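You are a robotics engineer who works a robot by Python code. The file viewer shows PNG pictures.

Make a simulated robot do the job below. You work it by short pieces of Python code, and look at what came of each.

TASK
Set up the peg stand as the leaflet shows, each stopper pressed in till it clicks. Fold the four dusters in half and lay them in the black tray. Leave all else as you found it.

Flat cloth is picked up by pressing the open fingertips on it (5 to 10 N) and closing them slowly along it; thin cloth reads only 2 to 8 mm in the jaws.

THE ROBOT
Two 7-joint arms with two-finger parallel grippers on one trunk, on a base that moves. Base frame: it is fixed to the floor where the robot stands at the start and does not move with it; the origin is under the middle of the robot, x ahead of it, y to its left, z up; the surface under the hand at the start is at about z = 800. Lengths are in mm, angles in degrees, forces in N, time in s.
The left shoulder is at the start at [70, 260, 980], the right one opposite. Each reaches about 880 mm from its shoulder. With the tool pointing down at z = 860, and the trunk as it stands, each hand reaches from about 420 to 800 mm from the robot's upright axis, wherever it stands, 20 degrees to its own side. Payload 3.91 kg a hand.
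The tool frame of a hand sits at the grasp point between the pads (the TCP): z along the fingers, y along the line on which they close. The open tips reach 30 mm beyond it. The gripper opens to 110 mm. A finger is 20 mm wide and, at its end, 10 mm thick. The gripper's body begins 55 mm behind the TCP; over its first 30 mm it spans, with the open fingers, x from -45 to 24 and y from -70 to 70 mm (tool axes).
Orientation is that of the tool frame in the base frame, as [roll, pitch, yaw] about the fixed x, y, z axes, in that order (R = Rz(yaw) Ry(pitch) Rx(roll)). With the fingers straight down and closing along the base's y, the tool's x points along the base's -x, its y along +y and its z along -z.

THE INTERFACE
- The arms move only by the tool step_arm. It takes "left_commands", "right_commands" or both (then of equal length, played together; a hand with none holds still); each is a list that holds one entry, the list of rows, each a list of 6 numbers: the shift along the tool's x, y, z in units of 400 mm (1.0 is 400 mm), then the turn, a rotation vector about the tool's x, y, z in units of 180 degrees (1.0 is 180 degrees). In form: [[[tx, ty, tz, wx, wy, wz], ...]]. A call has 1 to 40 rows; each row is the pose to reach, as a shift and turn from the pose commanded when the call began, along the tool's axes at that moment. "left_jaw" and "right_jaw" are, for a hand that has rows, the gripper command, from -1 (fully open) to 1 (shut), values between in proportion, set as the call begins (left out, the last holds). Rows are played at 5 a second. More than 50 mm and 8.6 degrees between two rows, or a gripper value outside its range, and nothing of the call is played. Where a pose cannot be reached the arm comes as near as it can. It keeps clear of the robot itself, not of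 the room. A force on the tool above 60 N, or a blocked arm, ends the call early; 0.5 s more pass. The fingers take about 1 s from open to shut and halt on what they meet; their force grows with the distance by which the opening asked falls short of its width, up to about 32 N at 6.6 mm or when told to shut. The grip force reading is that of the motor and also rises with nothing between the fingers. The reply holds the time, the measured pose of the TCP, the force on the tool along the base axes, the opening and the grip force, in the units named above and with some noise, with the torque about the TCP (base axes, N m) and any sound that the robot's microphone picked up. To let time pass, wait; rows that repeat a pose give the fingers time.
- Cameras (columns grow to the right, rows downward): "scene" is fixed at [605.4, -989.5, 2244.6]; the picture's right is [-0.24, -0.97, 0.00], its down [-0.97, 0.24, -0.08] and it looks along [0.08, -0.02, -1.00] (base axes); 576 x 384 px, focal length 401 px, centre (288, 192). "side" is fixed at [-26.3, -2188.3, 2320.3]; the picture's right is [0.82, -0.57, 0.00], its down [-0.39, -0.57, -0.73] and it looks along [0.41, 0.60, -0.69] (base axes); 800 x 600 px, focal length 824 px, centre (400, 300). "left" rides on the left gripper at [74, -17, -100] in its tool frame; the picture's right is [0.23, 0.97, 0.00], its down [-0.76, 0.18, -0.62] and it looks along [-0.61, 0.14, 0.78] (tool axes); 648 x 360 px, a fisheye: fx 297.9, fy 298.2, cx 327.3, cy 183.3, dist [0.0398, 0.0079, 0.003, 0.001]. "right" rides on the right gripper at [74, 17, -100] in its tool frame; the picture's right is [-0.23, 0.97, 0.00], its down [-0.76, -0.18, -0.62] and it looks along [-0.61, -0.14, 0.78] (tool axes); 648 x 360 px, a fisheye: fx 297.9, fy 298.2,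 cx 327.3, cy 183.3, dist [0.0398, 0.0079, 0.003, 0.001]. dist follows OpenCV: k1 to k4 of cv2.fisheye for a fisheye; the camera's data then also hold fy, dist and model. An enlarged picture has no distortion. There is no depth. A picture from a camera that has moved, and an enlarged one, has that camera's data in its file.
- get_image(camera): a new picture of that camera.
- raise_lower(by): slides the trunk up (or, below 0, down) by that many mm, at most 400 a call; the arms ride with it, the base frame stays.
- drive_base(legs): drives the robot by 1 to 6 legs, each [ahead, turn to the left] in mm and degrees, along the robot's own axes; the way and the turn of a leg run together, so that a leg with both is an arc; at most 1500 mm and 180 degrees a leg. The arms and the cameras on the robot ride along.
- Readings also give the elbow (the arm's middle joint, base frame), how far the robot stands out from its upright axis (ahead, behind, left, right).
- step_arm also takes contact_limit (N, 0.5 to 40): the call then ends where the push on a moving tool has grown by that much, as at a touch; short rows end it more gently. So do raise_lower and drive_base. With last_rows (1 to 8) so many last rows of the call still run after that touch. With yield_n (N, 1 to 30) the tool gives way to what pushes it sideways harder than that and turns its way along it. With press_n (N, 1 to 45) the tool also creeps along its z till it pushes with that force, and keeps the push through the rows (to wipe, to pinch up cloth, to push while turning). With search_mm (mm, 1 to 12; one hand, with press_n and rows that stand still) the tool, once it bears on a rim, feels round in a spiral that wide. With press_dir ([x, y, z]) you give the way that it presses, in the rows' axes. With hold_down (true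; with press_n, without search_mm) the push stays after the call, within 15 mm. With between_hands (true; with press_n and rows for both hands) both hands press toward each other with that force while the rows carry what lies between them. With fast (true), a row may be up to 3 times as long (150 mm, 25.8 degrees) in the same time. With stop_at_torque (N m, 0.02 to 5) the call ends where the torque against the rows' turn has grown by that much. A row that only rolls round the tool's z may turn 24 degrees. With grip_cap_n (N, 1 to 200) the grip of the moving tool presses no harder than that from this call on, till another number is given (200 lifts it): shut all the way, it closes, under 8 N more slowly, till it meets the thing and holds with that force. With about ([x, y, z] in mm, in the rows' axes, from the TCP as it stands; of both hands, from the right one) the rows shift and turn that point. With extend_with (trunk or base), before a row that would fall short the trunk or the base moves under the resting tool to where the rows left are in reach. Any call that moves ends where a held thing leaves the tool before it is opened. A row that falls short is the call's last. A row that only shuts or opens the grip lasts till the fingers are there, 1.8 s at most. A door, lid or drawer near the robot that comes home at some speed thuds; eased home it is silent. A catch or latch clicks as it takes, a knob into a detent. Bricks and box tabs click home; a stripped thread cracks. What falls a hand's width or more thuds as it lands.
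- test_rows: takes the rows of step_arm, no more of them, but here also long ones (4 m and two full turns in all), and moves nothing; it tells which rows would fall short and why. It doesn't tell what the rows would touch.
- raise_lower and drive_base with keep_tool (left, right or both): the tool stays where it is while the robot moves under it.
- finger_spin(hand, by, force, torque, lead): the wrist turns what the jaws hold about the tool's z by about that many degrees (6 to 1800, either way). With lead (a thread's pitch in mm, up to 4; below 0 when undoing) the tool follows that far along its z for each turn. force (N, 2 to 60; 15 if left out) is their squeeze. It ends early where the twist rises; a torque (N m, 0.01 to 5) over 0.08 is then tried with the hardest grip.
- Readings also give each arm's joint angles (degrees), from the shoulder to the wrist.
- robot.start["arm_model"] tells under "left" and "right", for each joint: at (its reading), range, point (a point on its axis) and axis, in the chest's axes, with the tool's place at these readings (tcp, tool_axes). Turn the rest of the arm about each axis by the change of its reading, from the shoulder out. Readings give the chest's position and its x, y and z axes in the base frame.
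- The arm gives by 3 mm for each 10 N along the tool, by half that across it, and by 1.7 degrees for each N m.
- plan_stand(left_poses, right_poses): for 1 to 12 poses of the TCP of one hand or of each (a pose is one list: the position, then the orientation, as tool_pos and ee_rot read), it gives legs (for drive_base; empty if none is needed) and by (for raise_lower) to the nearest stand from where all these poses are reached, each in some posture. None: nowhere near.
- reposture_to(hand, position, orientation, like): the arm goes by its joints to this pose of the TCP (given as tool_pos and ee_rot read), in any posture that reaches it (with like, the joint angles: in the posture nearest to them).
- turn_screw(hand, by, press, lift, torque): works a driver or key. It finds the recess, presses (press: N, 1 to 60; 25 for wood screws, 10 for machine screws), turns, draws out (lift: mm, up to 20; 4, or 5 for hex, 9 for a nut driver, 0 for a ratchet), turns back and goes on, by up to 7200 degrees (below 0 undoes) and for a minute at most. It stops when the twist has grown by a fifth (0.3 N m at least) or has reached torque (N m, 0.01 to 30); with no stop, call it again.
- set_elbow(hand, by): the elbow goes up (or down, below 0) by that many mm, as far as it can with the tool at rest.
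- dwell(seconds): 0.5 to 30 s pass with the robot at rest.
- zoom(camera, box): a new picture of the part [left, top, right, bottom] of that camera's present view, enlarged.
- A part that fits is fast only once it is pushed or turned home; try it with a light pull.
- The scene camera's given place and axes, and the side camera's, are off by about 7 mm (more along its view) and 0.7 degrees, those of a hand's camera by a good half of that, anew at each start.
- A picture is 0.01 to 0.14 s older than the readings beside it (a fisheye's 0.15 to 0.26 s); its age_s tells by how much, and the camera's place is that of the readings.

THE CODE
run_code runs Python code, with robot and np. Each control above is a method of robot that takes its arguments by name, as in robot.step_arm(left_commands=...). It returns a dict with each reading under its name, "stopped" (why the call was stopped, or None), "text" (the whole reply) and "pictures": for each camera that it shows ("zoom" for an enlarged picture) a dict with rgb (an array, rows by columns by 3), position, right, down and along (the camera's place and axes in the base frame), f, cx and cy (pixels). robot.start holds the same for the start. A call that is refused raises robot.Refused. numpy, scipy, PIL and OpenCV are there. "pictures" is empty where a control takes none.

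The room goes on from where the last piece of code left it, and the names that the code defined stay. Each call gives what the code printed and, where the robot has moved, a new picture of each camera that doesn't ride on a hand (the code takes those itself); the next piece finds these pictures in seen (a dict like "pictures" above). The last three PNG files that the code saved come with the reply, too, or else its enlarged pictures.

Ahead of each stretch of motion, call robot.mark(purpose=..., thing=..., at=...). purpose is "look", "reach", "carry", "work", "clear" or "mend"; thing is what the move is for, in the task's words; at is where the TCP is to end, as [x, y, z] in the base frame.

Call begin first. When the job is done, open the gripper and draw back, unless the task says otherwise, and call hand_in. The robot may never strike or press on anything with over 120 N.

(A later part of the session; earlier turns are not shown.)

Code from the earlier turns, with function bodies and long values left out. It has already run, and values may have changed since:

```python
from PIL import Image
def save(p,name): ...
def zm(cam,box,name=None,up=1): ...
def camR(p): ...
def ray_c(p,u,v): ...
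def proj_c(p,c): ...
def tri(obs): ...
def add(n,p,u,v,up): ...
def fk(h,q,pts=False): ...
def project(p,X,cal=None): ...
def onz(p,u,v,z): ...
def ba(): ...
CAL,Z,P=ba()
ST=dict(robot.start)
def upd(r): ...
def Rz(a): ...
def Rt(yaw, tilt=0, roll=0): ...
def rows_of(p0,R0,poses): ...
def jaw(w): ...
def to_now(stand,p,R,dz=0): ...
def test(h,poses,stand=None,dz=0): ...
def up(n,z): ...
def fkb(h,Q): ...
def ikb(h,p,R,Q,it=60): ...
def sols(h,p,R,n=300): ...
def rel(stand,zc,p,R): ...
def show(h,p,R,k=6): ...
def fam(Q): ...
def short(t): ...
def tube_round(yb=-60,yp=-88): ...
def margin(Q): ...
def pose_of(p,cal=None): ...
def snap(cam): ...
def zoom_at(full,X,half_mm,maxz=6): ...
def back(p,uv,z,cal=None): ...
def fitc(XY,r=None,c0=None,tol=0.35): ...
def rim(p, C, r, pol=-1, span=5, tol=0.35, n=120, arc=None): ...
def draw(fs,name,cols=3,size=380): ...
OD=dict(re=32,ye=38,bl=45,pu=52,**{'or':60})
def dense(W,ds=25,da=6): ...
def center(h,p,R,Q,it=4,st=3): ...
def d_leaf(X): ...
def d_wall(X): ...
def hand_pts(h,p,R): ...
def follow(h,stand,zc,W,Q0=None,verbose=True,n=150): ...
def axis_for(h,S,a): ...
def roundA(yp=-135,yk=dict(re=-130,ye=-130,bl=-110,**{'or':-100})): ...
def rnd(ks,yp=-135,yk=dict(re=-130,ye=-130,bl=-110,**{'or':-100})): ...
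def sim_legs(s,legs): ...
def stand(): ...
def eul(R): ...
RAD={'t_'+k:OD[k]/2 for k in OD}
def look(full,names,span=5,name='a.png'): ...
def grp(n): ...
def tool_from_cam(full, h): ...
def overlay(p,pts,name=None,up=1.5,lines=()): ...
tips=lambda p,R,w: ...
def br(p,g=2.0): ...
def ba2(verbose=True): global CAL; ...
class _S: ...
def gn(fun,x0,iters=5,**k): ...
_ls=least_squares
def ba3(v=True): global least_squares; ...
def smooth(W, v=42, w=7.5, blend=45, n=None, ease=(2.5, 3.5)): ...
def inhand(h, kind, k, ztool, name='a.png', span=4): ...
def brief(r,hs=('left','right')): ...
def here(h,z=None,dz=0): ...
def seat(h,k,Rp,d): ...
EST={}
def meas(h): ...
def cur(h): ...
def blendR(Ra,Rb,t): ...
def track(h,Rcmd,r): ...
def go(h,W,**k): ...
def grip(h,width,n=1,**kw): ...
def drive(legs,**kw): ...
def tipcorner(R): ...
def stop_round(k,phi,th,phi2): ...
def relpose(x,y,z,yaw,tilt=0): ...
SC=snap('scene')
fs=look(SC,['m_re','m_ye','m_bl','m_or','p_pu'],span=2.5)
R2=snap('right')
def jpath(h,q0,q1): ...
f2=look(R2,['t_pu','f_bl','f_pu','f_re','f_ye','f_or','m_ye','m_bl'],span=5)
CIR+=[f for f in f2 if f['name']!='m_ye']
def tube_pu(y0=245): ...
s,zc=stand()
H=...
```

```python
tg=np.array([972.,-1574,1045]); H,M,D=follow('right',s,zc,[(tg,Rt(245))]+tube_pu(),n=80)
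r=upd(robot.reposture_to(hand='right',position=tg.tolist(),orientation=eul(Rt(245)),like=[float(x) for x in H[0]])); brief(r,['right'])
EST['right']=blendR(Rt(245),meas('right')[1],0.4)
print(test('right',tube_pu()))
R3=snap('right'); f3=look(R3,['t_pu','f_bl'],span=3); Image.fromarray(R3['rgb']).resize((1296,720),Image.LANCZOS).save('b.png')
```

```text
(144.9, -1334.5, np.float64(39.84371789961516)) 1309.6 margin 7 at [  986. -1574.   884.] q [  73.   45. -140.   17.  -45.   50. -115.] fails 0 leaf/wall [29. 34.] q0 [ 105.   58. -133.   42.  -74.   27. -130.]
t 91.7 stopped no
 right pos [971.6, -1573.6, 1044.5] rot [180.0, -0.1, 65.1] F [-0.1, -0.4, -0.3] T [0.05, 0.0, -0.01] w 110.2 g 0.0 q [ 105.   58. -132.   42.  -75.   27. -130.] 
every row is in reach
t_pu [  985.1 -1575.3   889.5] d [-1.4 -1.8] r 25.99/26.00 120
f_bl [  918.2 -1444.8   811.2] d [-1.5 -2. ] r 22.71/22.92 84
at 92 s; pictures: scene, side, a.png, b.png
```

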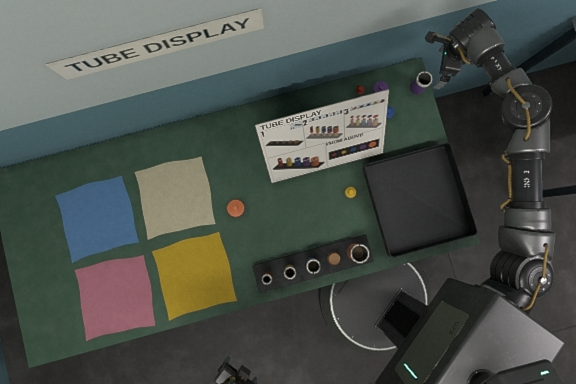

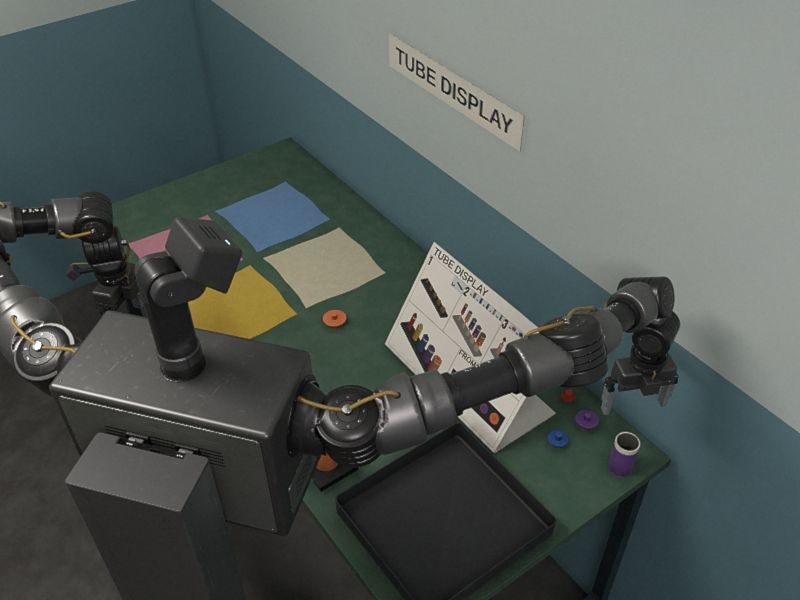

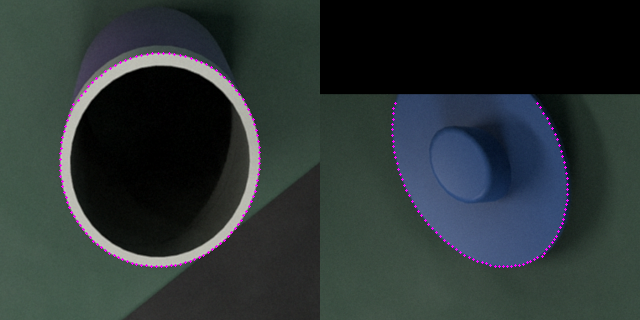

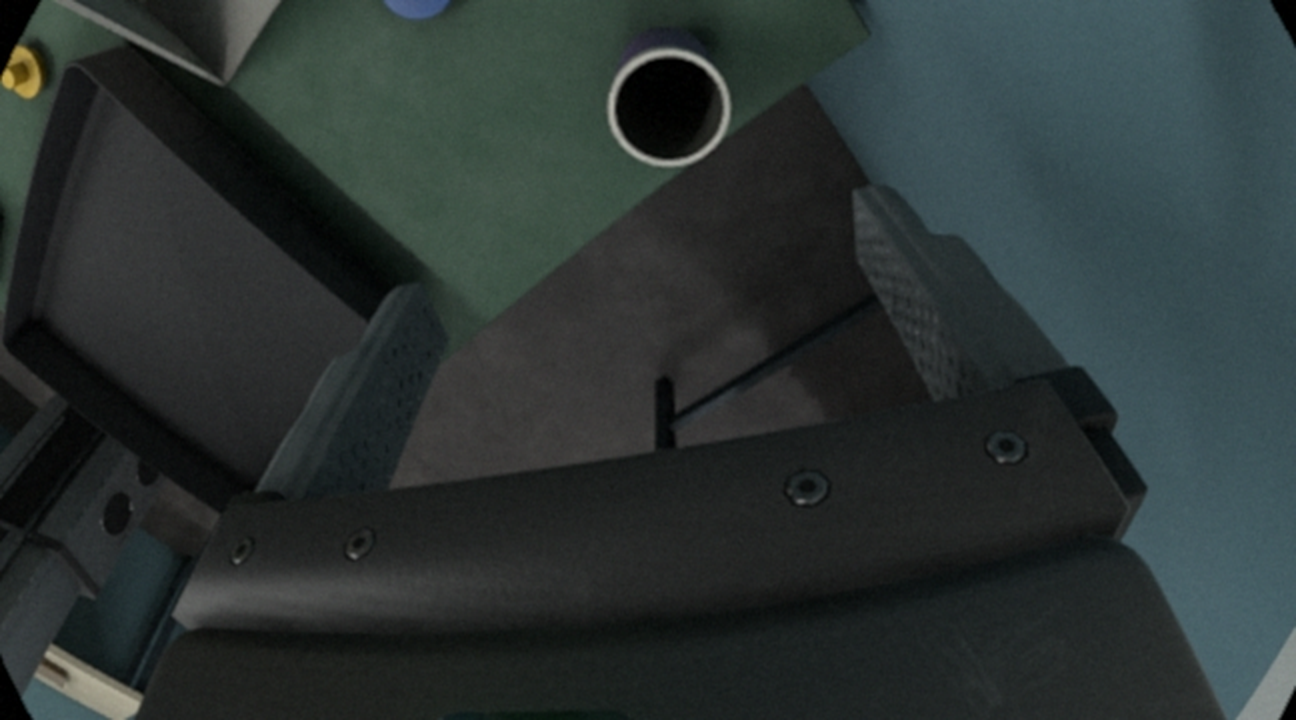

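```python
CIR+=f3; ba3(); print(P['t_pu'],P['p_pu'])
R=Rt(245)
go('right',[(up('t_pu',960),R),(up('t_pu',884),R)],width=80,v=35)
r=grip('right',0,grip_cap_n=15)
assert abs(r['right_width']-51)<2.5
off=inhand('right','t_','pu',P['t_pu'][2]-cur('right')[0][2])
assert np.hypot(*off[:2])<2.5
Rp=Rt(271.5); d=(Rp@off)*[1,1,0]
robot.mark(purpose='carry',thing='purple tube',at=up('p_pu',904).round().tolist())
go('right',[(up('t_pu',955),R),((780,-1480,985),Rt(250)),((600,-1150,1000),Rt(266)),(up('p_pu',1000)-d,Rp),(up('p_pu',945)-d,Rp)],v=42,blend=45)
R4=snap('right'); f4=look(R4,['m_bl'],span=3,name='c.png'); Image.fromarray(R4['rgb']).resize((1296,720),Image.LANCZOS).save('b.png')
```

```text
rms 0.46 {'scene': [-0.23, 7.66, -8.38, 0.42, 0.0, -0.11], 'side': [1.65, -2.64, 2.89, 0.13, 0.01, 0.36], 'left': [-0.01, 2.71, 1.28, 0.25, -0.25, -0.12], 'right': [6.19, 1.88, 2.8, -0.08, 0.15, -0.05]} e [-0.3  0.3  0.1]
{'board': 817.6, 'flange': 811.3, 'knob': 825.9, 'mouth': 909.7, 'peg': 851.7, 'table': 800.3, 'tube': 889.5}
shots {1: [-0.0, -0.2, 0.0], 2: [-0.8, 0.4, -0.1], 4: [0.1, -0.6, -0.1], 5: [0.4, 0.6, -0.1]}
[  985.7 -1574.4   889.5] [  452.5 -1118.3   851.7]
t 93.7 stopped no
 right pos [985.1, -1574.7, 884.7] rot [180.0, -0.1, 65.1] F [0.2, -0.1, 0.0] T [0.03, 0.02, 0.0] w 79.9 g 0.1 q [  74.   46. -139.   19.  -46.   48. -117.] 
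 err [-0.6 -0.3  0.7] rows 7
t 96.0 stopped no
 right pos [985.4, -1574.3, 884.9] rot [180.0, -0.1, 65.1] F [0.2, -0.2, 0.5] T [0.04, 0.02, 0.0] w 50.7 g 14.8 q [  74.   46. -139.   19.  -46.   48. -117.] {'left_mean force': [0.07, -0.11, -0.18], 'right_mean force': [0.15, -0.16, 0.12]}
in hand [-0.6 -1.4  4.6] tool [-1.5  0.1 -4.6] r 25.92/26.00 111
t 101.7 stopped no
 right pos [454.1, -1115.9, 944.5] rot [-180.0, 0.3, 91.5] F [0.0, -0.1, -0.1] T [0.01, 0.01, 0.0] w 50.3 g 14.9 q [  90.    0. -113.  113.  -69.   -8.  -31.] 
 err [ 1.7  0.9 -0.5] rows 24
m_bl [  450.2 -1040.2   909.7] d [-0.1 -1.2] r 22.66/22.50 86
at 102 s; pictures: scene, side, a.png, c.png, b.png
```

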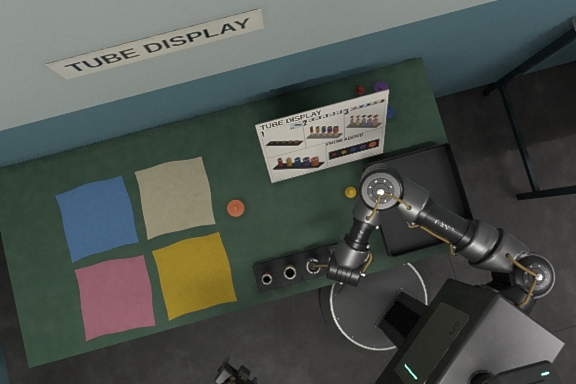

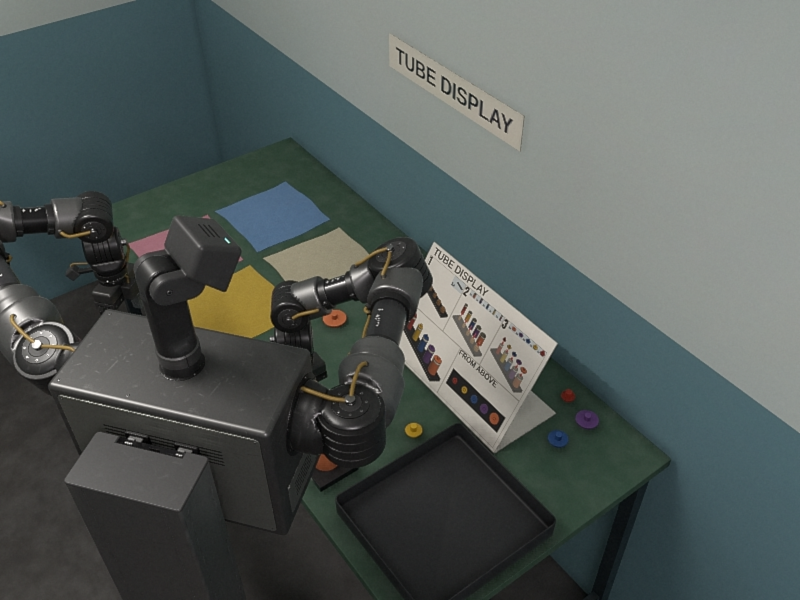

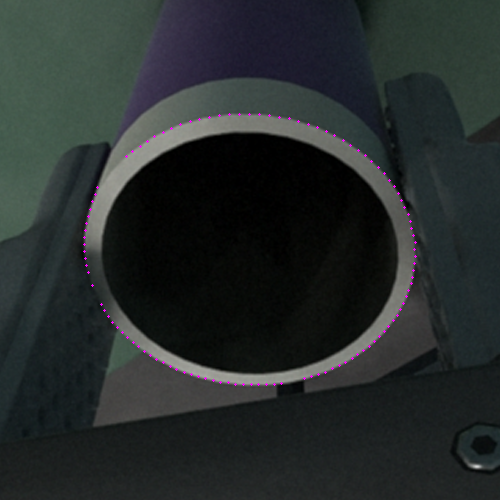

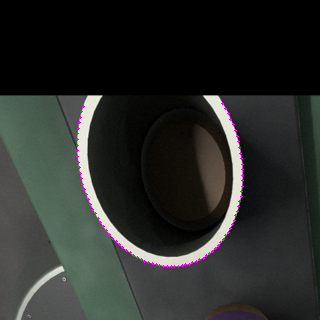

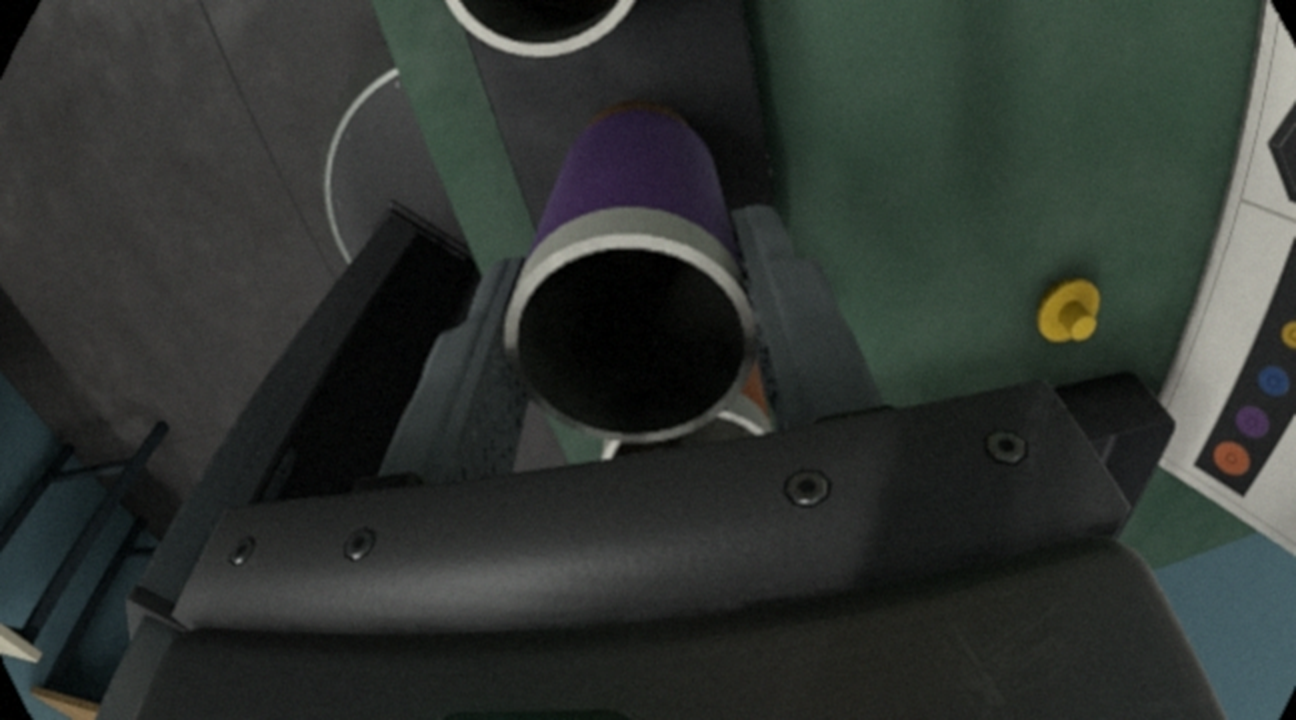

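```python
d2=d-np.array([0,-1.0,0])
r=go('right',[(up('p_pu',938)-d2,Rp),(up('p_pu',900)-d2,Rp)],v=6,ease=(1,2),blend=3,contact_limit=6)
def stop_ways(k,phi,th,phi2,zf=812.3):
    R=Rt(phi+180,-th); R2=Rt(phi2+180,-th); a=up('k_'+k,zf)-tipcorner(R); b=up('m_'+k,913)-tipcorner(R2)
    m1=(np.array([640,-1180,975]),Rt((phi+phi2)/2+180,-th*.7)); m2=(np.array([745,-1420,965]),Rt(phi+175,-th*.7)); m3=(np.array([900,-1495,935]),R)
    return [m1,m2,m3,(a+[0,0,35],R),(a,R)],[(a+[0,0,35],R),m3,m2,m1,(b+[0,0,35],R2),(b,R2)]
s,zc=stand()
for k,phi,th in [('bl',60,24),('pu',50,22),('re',55,34)]:
    a,b=stop_ways(k,phi,th,70); W=[here('right',990)]+a+b
    print(k,short(test('right',W))); follow('right',s,zc,[cur('right')]+W,Q0=ST['right_joint angles'])
```

```text
t 104.2 stopped stopped in row 8 (right hand): the force on the tool changed by as much as was asked; the commanded pose now l
 right pos [452.6, -1117.9, 904.6] rot [179.9, -0.2, 91.5] F [0.2, 0.0, 0.2] T [0.04, 0.04, -0.01] w 50.3 g 15.0 q [  86.   -0. -116.  109.  -67.  -13.  -34.] 
 err [ 0.2 -0.1  4.6] rows 8
bl every row is in reach
(144.8, -1334.2, np.float64(39.798968759277535)) 1310.3 margin 17 at [  449. -1042.   979.] q [  97.   -6. -117.  116.  -62.  -30.   -1.] fails 0 leaf/wall [ 22. 116.] q0 [  88.   -1. -119.  110.  -63.  -12.  -33.]
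pu every row is in reach
(144.8, -1334.2, np.float64(39.798968759277535)) 1310.3 margin 13 at [  452. -1120.   980.] q [ 100.   -4. -122.  131.  -62.  -35.   10.] fails 0 leaf/wall [43. 16.] q0 [  88.   -1. -119.  110.  -63.  -12.  -33.]
re every row is in reach
(144.8, -1334.2, np.float64(39.798968759277535)) 1310.3 margin 11 at [ 443. -887.  978.] q [  81.  -12. -100.   83.  -63.  -37.  -32.] fails 0 leaf/wall [21. 22.] q0 [  88.   -1. -119.  110.  -63.  -12.  -33.]
at 104 s; pictures: scene, side
```

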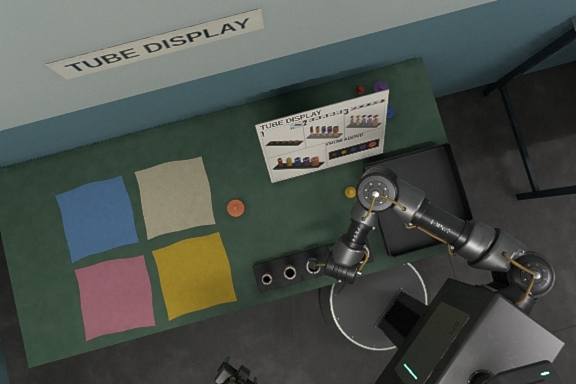

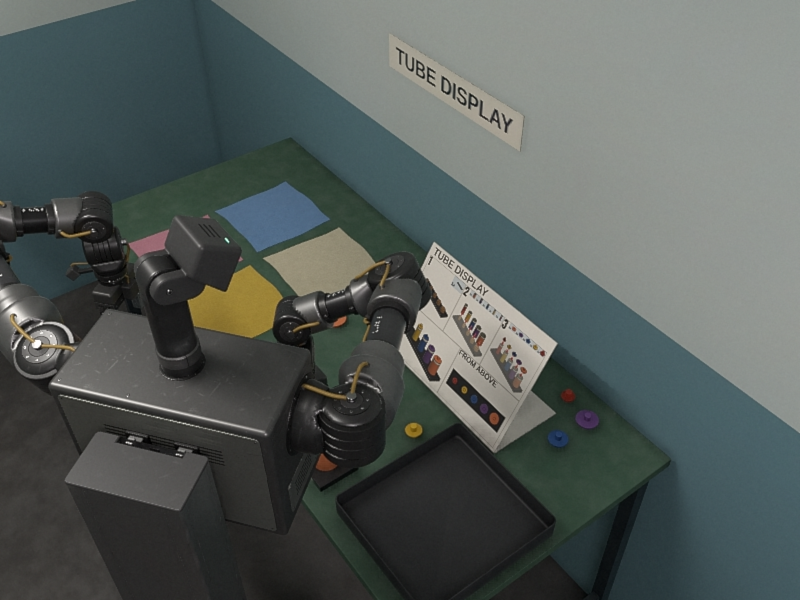

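```python
R=Rt(250); R2=Rt(265)
W=[here('right',990),(up('k_ye',900),R),(up('k_ye',842),R),(up('k_ye',900),R),((560,-1050,985),R2),(up('m_ye',980),R2),(up('m_ye',935),R2)]
print(short(test('right',W))); follow('right',s,zc,[cur('right')]+W,Q0=ST['right_joint angles'])
robot.mark(purpose='reach',thing='yellow stopper',at=up('k_ye',842).round().tolist())
go('right',[here('right',985),((560,-1180,975),Rt(262)),(up('k_ye',935),R),(up('k_ye',885),R)],width=70,lead=2,blend=40)
R5=snap('right'); f5=look(R5,['f_ye','k_ye'],span=3); Image.fromarray(R5['rgb']).resize((1296,720),Image.LANCZOS).save('b.png')
SC=snap('scene'); fm=look(SC,['m_pu'],span=2.5,name=None)
```

```text
every row is in reach
(144.8, -1334.2, np.float64(39.798968759277535)) 1310.3 margin 5 at [ 448. -958.  935.] q [  88.  -18. -114.   70.  -67.    6.  -46.] fails 0 leaf/wall [ 76. 275.] q0 [  88.   -1. -119.  110.  -63.  -12.  -33.]
t 107.7 stopped no
 right pos [663.5, -1237.2, 884.3] rot [-180.0, 0.1, 69.9] F [0.3, -0.3, 0.1] T [0.04, 0.05, 0.0] w 70.4 g 0.0 q [  86.   34. -120.  105.  -60.  -11.  -51.] 
 err [-1.  -0.5 -0.7] rows 14
f_ye [  664.4 -1237.7   811.3] d [-0.4 -1.1] r 19.28/19.42 113
k_ye [  664.5 -1238.    825.9] d [-0.1 -1.3] r 7.60/7.50 103
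m_pu [  452.  -1118.1   908.3] d [-0.5  0.1] r 26.17/26.00 120
at 108 s; pictures: scene, side, a.png, b.png
```

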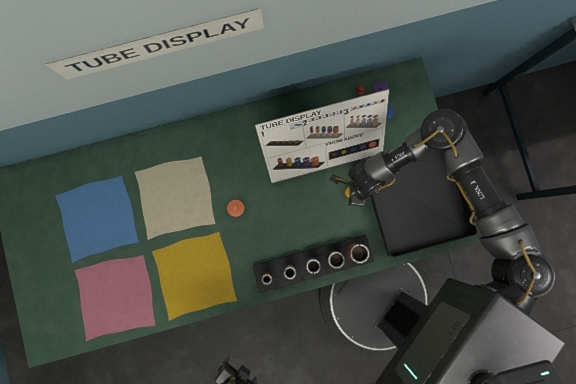

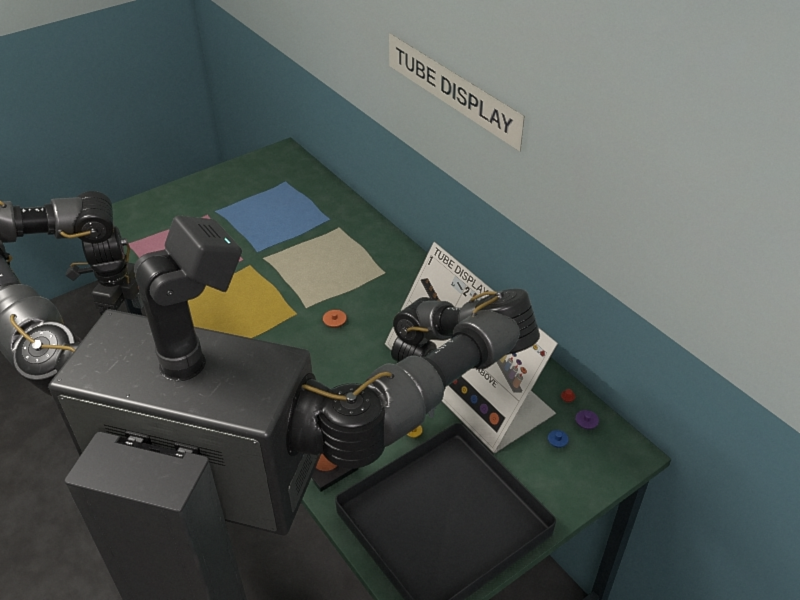

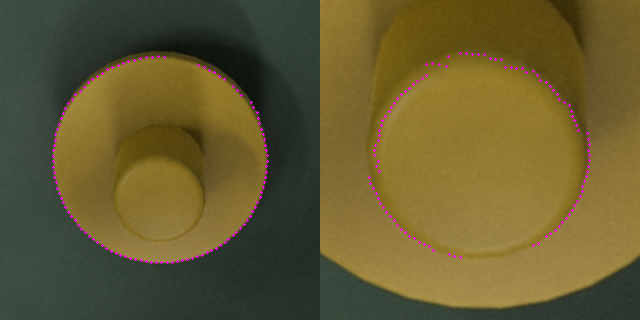

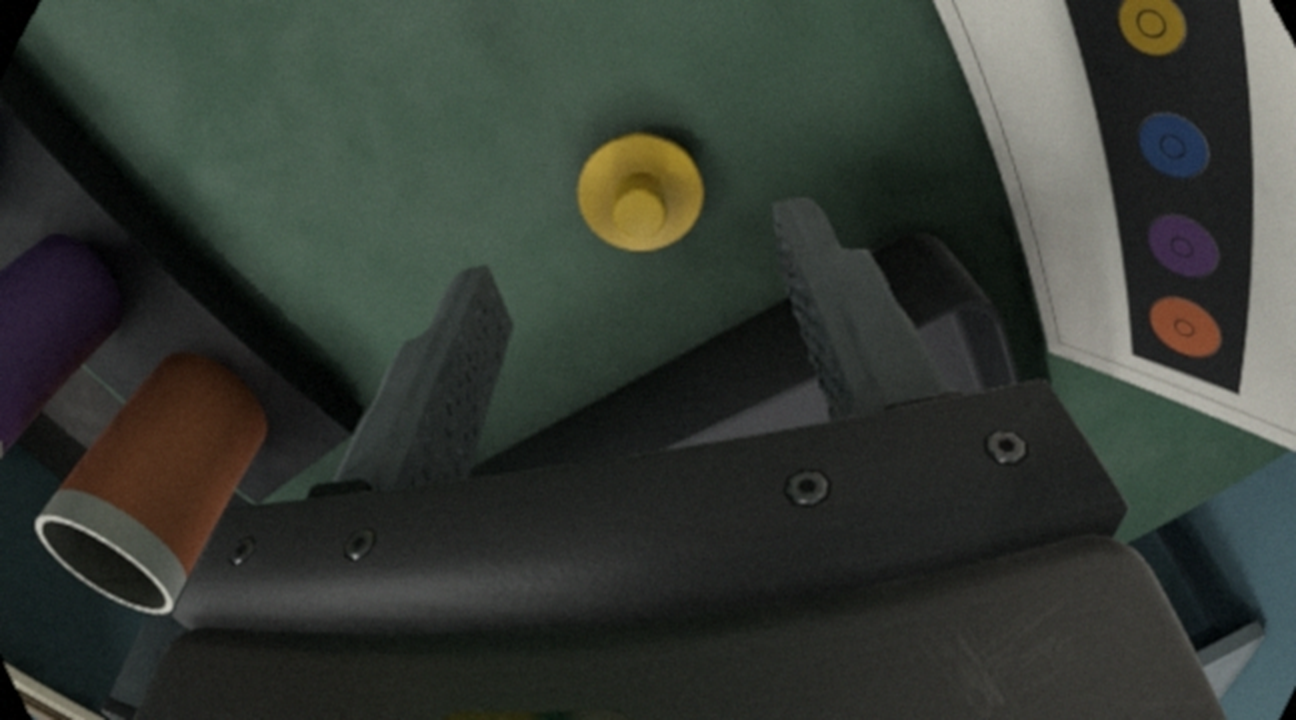

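```python
CIR+=[f5[0]]+fm; P['m_pu']=np.r_[fm[0]['C'][:2],909.7]
c=f5[0]['C']
go('right',[(np.r_[c[:2],865],R),(np.r_[c[:2],842.5],R)],width=34,v=14,blend=8)
r=grip('right',0,grip_cap_n=25)
off=inhand('right','f_','ye',P['f_ye'][2]-cur('right')[0][2],span=3)
d=(R2@off)*[1,1,0]
robot.mark(purpose='carry',thing='yellow stopper',at=up('m_ye',944).round().tolist())
go('right',[(np.r_[c[:2],930],R),((570,-1080,985),Rt(260)),(up('m_ye',988)-d,R2),(up('m_ye',966)-d,R2)],v=40,blend=40)
R6=snap('right'); f6=look(R6,['m_ye','m_re'],span=3,name='c.png'); Image.fromarray(R6['rgb']).resize((1296,720),Image.LANCZOS).save('b.png')
```

```text
t 109.4 stopped no
 right pos [665.1, -1237.7, 842.7] rot [-179.9, 0.0, 69.9] F [0.3, -0.1, 0.1] T [0.0, 0.04, 0.0] w 42.2 g 0.0 q [  81.   33. -120.  100.  -56.  -13.  -55.] 
 err [0.7 0.  0.2] rows 6
t 110.8 stopped no
 right pos [664.5, -1237.8, 843.4] rot [-179.9, 0.0, 69.9] F [-0.1, -0.4, 0.4] T [0.0, 0.04, 0.0] w 14.3 g 22.5 q [  81.   33. -120.  100.  -56.  -13.  -55.] {'left_mean force': [0.0, 0.0, -0.21], 'right_mean force': [0.13, -0.18, 0.3]}
in hand [ -0.1  -0.1 -32.1] tool [-0.1 -0.  32.1] r 19.97/19.42 62
t 114.0 stopped no
 right pos [447.9, -957.6, 965.6] rot [179.9, -0.1, 84.9] F [0.1, -0.3, -0.2] T [0.04, 0.02, 0.0] w 14.3 g 22.0 q [  92.  -17. -111.   73.  -70.    8.  -44.] 
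 err [ 0.   0.5 -0.4] rows 14
m_ye [ 449.  -956.5  909.7] d [1.1 1.8] r 18.49/19.00 68
m_re [ 447.1 -879.5  909.7] d [ 1.3 -0.6] r 15.52/16.00 77
at 114 s; pictures: scene, side, a.png, c.png, b.png
```

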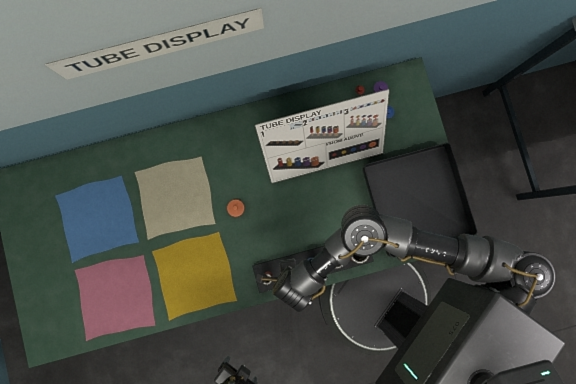

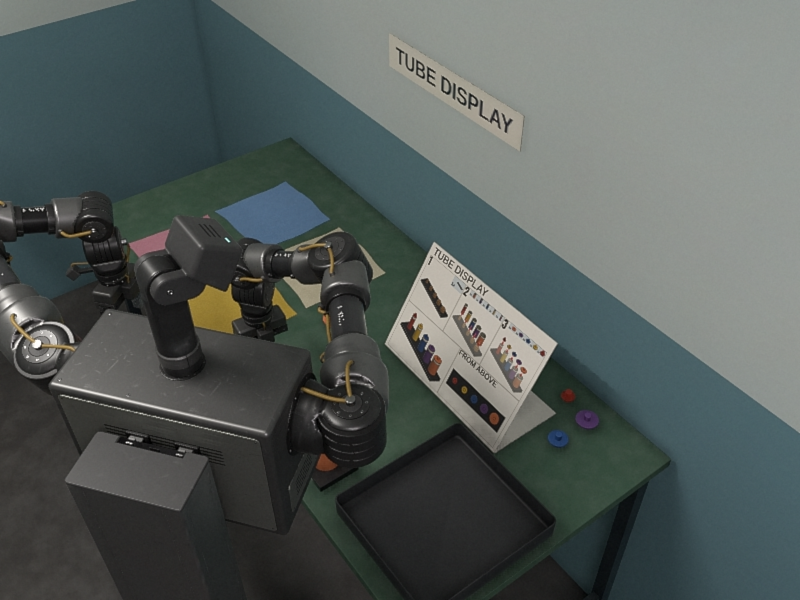

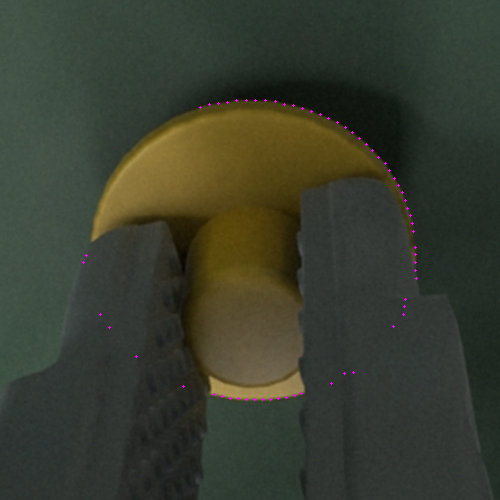

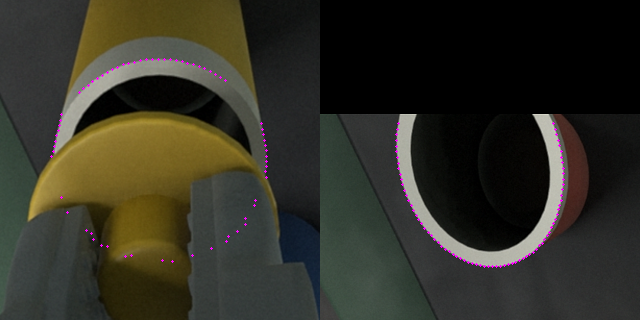

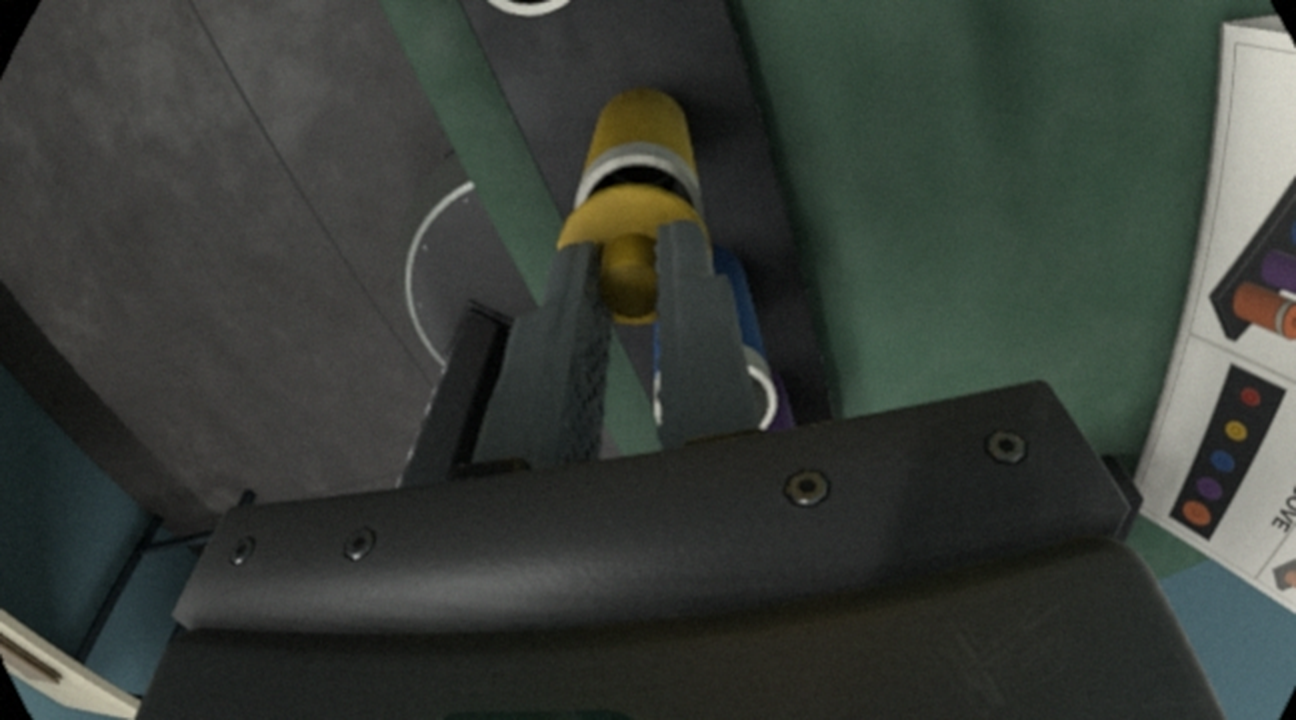

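```python
def arcfit(full,C,r,az,half,pol=-1,span=3):
    p=zoom_at(full,C,r+12); f=rim(p,C,r,pol,span,0.25,n=60,arc=(az-half,az+half))
    q=back(p,f['uv'],C[2])[:,:2]; s=_ls(lambda c:np.linalg.norm(q-c,axis=1)-r,f['C'][:2],loss='soft_l1',f_scale=0.2)
    f['free']=(f['C'].copy(),f['r']); f['C']=np.r_[s.x,C[2]]; f['r']=r; f['rms']=np.sqrt(np.mean(s.fun**2))
    print('arc',f['C'],'d',(f['C']-C)[:2],'rms %.2f'%f['rms'],'n',f['n'],'free',f['free'][0][:2],round(f['free'][1],2)); return f
a=arcfit(R6,P['m_ye'],19.05,85,70); b=arcfit(R6,P['m_ye'],16.45,85,50,+1,2); c_=arcfit(R6,P['m_re'],16.05,265,90)
draw([a,b,c_],'a.png',3,400)
print(R6['position'],cur('right')[1].T@(R6['position']-cur('right')[0]))
```

```text
arc [ 449.1 -957.1  909.7] d [1.2 1.1] rms 0.11 n 45 free [ 449.  -956.6] 18.57
arc [ 449.  -957.   909.7] d [1.2 1.2] rms 0.07 n 60 free [ 449.1 -956.4] 15.91
arc [ 447.2 -878.9  909.7] d [1.4 0. ] rms 0.23 n 60 free [ 447.1 -879.5] 15.53
[ 469.7 -886.1 1067.1] [  73.2   15.5 -101.4]
at 114 s; pictures: a.png
```

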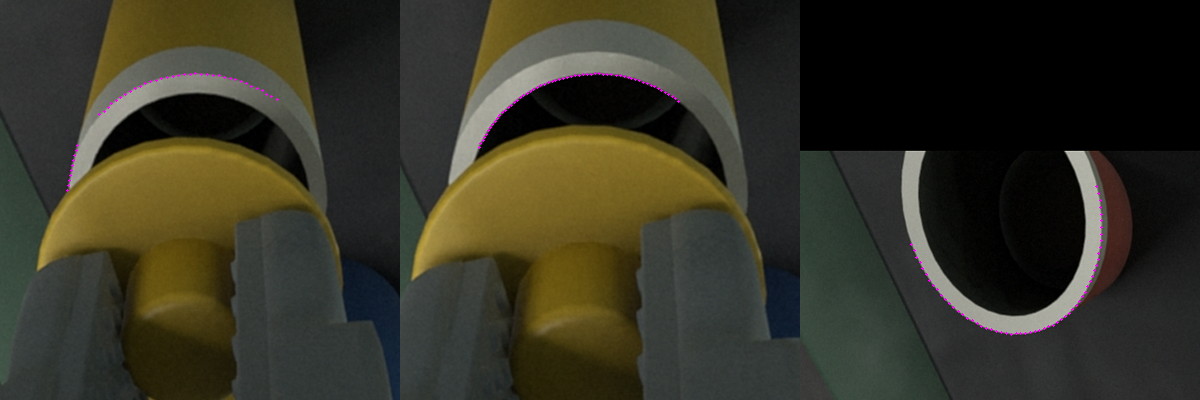

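```python
t=P['m_ye'][:2]+[0.5,-0.4]-d[:2]
robot.mark(purpose='work',thing='yellow stopper',at=[round(t[0]),round(t[1]),942])
r=go('right',[(np.r_[t,958],R2),(np.r_[t,938],R2)],v=4,ease=(1,1),blend=2,contact_limit=6)
R7=snap('right'); z=zoom_at(R7,P['m_ye'],35); Image.fromarray(br(z,1.6)).save('a.png')
```

```text
t 115.9 stopped stopped in row 7 (right hand): the force on the tool changed by as much as was asked; the commanded pose now l
 right pos [448.0, -958.8, 945.6] rot [179.8, -0.1, 84.9] F [0.3, -0.2, 1.4] T [0.03, 0.06, 0.0] w 14.3 g 22.4 q [  89.  -17. -113.   71.  -68.    6.  -45.] 
 err [-0.4 -0.3  7.6] rows 7
at 116 s; pictures: scene, side, a.png
```

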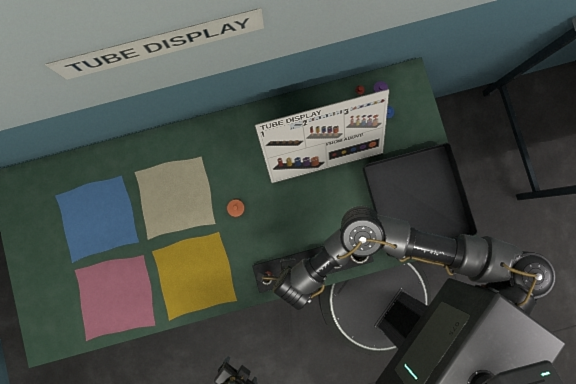

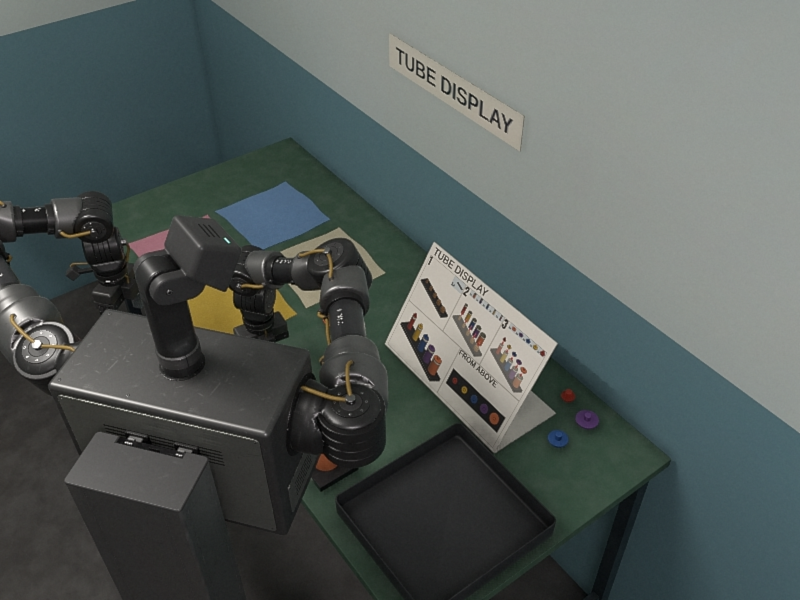

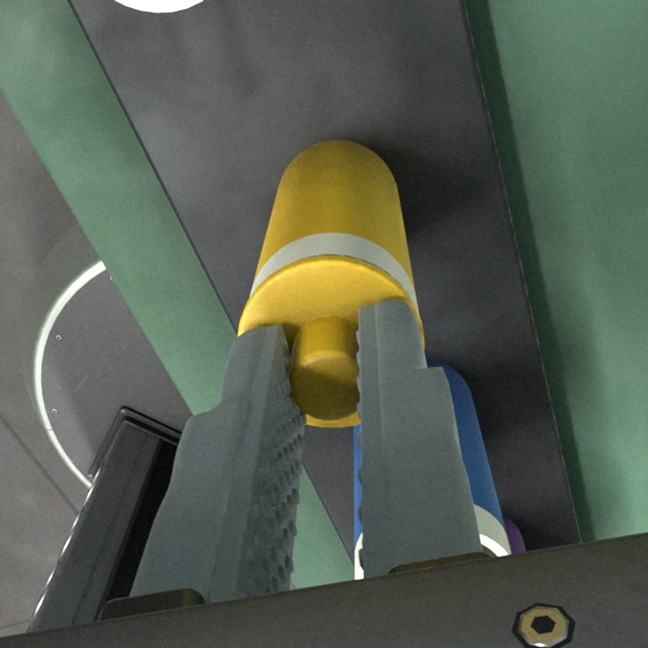

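```python
def press(h,n,rows=6,**kw):
    R=cur(h)[1]; r=upd(robot.step_arm(**{h+'_commands':[[[0]*6]*rows]},press_n=n,**kw)); brief(r,[h]); return r
r=press('right',30); print(r['text'][-400:])
R7=snap('right'); z=zoom_at(R7,P['m_ye'],25); Image.fromarray(br(z,1.6)).save('a.png')
```

```text
t 117.3 stopped no
 right pos [448.1, -958.8, 942.9] rot [179.7, -0.4, 84.8] F [1.2, -2.6, 29.5] T [-0.02, 0.04, 0.02] w 14.6 g 22.6 q [  89.  -17. -113.   70.  -68.    6.  -46.] {'left_mean force': [0.08, 0.04, -0.21], 'right_mean force': [0.94, -1.88, 20.87], 'heard': 'snap'}
0.4, -67.9, 6.1, -45.7]
right_elbow: [546.0, -1156.0, 1292.0]
right joints allow a turn about the tool's z of: [230.0, -140.0]
trunk travel left (down, up): [-821.0, 119.0]
robot x, y, heading: [144.3, -1333.5, 39.9]
stands out: [560.0, 280.0, 650.0, 330.0]
chest position: [142.9, -1337.0, 1310.8]
chest axes: [[0.7683, 0.6401, 0.0024], [-0.6401, 0.7683, 0.0007], [-0.0014, -0.002, 1.0]]
heard: snap
at 117 s; pictures: scene, side, a.png
```

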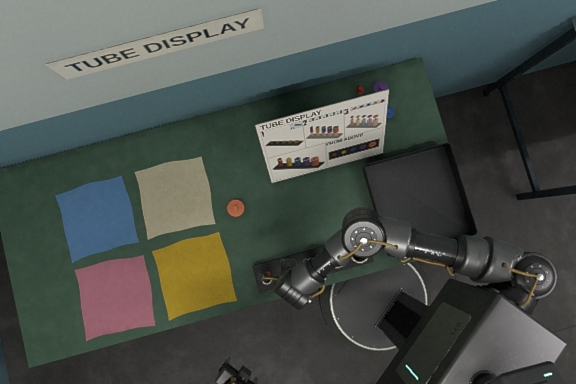

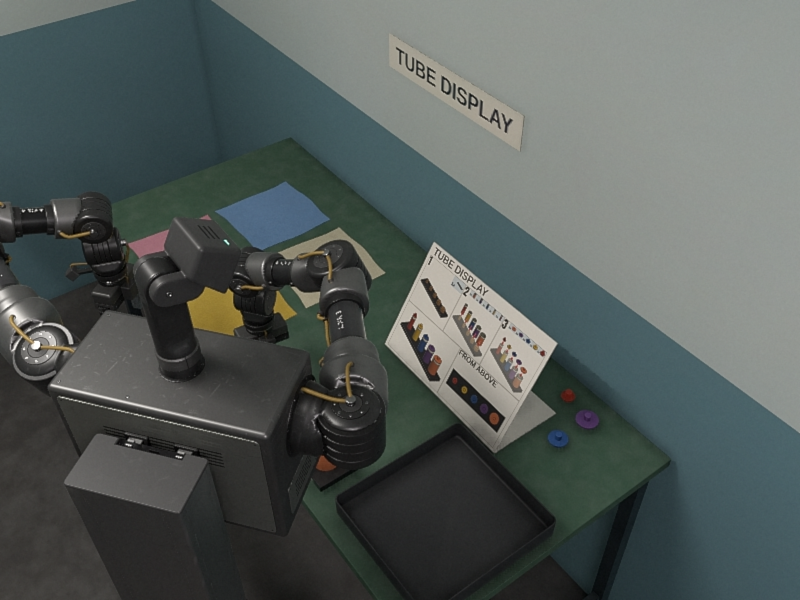

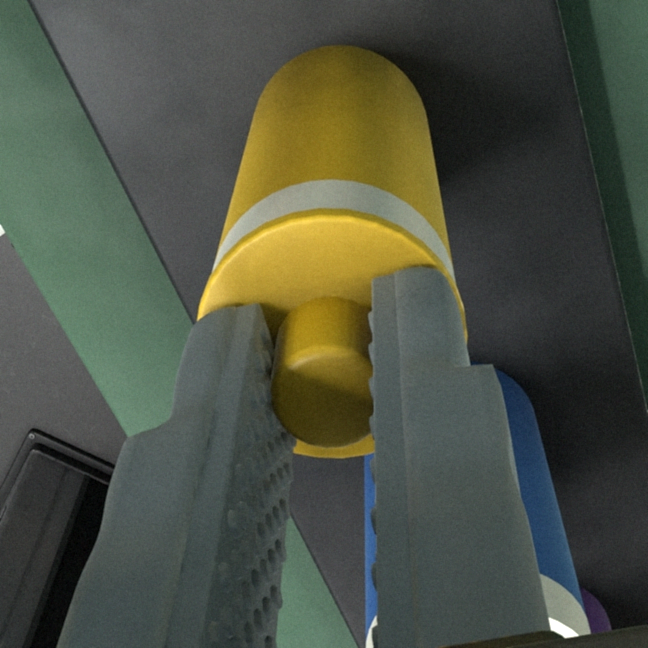

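```python
robot.mark(purpose='clear',thing='yellow stopper',at=[448,-958,990])
r=go('right',[here('right',dz=0.5)],width=36,n=2)
```

```text
t 119.0 stopped no
 right pos [449.5, -957.7, 942.5] rot [179.8, -0.2, 84.7] F [3.6, 1.1, 26.7] T [0.05, -0.01, -0.01] w 33.7 g 0.0 q [  89.  -18. -113.   70.  -68.    6.  -46.] 
 err [ 1.4  1.1 -0.9] rows 2
at 119 s; pictures: scene, side
```

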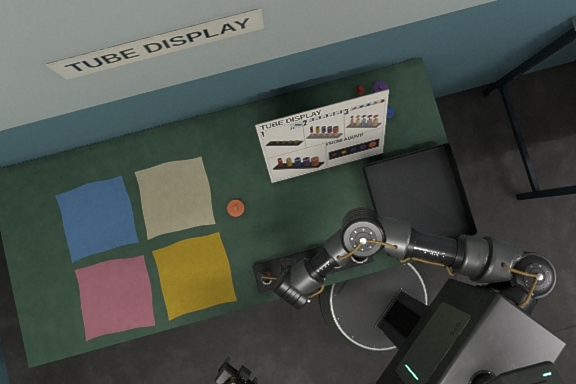

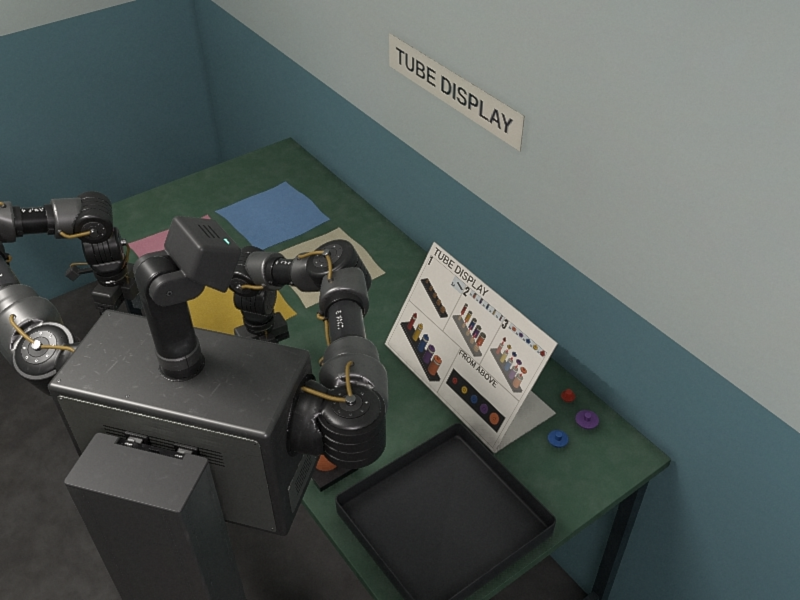

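```python
def comp(R): return R@np.diag([.15,.15,.3])@R.T
def cur(h):
    p,R=meas(h); R=EST.get(h,R); F=np.array(ST[h+'_wrist_force'],float)
    if np.linalg.norm(F)>3: p=p-comp(R)@F
    return p,R
a,b=stop_ways('bl',60,24,70)
robot.mark(purpose='reach',thing='blue stopper',at=a[-1][0].round().tolist())
W=[here('right',990)]+a[:3]+[(a[-1][0]+[0,-5,45],a[-1][1])]
s,zc=stand(); follow('right',s,zc,smooth([cur('right')]+W,blend=50),Q0=ST['right_joint angles'])
go('right',W,width=40,blend=50,v=42,ease=(2.5,4.5))
def look2(h,names,name='a.png',span=3):
    full=snap(h); fs=look(full,names,span=span,name=name); o,_=pose_of(full)
    for f in fs:
        f['Cs']=o+(f['C']-o)*RAD[f['name']]/f['r']; print('   scaled',f['name'],f['Cs'],f['Cs']-P[f['name']])
    Image.fromarray(full['rgb']).resize((1296,720),Image.LANCZOS).save('b.png'); return full,fs
R8,f8=look2('right',['f_bl','k_bl'])
```

```text
(143.7, -1335.8, np.float64(39.790899429287435)) 1310.9 margin 5 at [ 449. -958.  951.] q [  91.  -18. -114.   71.  -67.    8.  -45.] fails 0 leaf/wall [ 28. 116.] q0 [  91.  -18. -114.   71.  -67.    8.  -45.]
t 124.1 stopped no
 right pos [917.6, -1451.4, 884.6] rot [179.9, -23.7, 60.1] F [0.1, -0.6, 0.0] T [0.06, 0.02, 0.02] w 39.4 g 0.1 q [  80.   69. -118.   77.  -29.    8.  -97.] 
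 err [ 0.3 -0.2 -4.2] rows 23
f_bl [  920.2 -1444.6   811.3] d [ 1.2 -1. ] r 22.77/22.92 112
k_bl [  920.3 -1444.4   825.9] d [ 1.4 -0.8] r 7.58/7.50 83
   scaled f_bl [  920.1 -1444.6   810. ] [ 1.1 -1.  -1.3]
   scaled k_bl [  920.5 -1444.3   827.8] [ 1.7 -0.8  1.9]
at 124 s; pictures: scene, side, a.png, b.png
```

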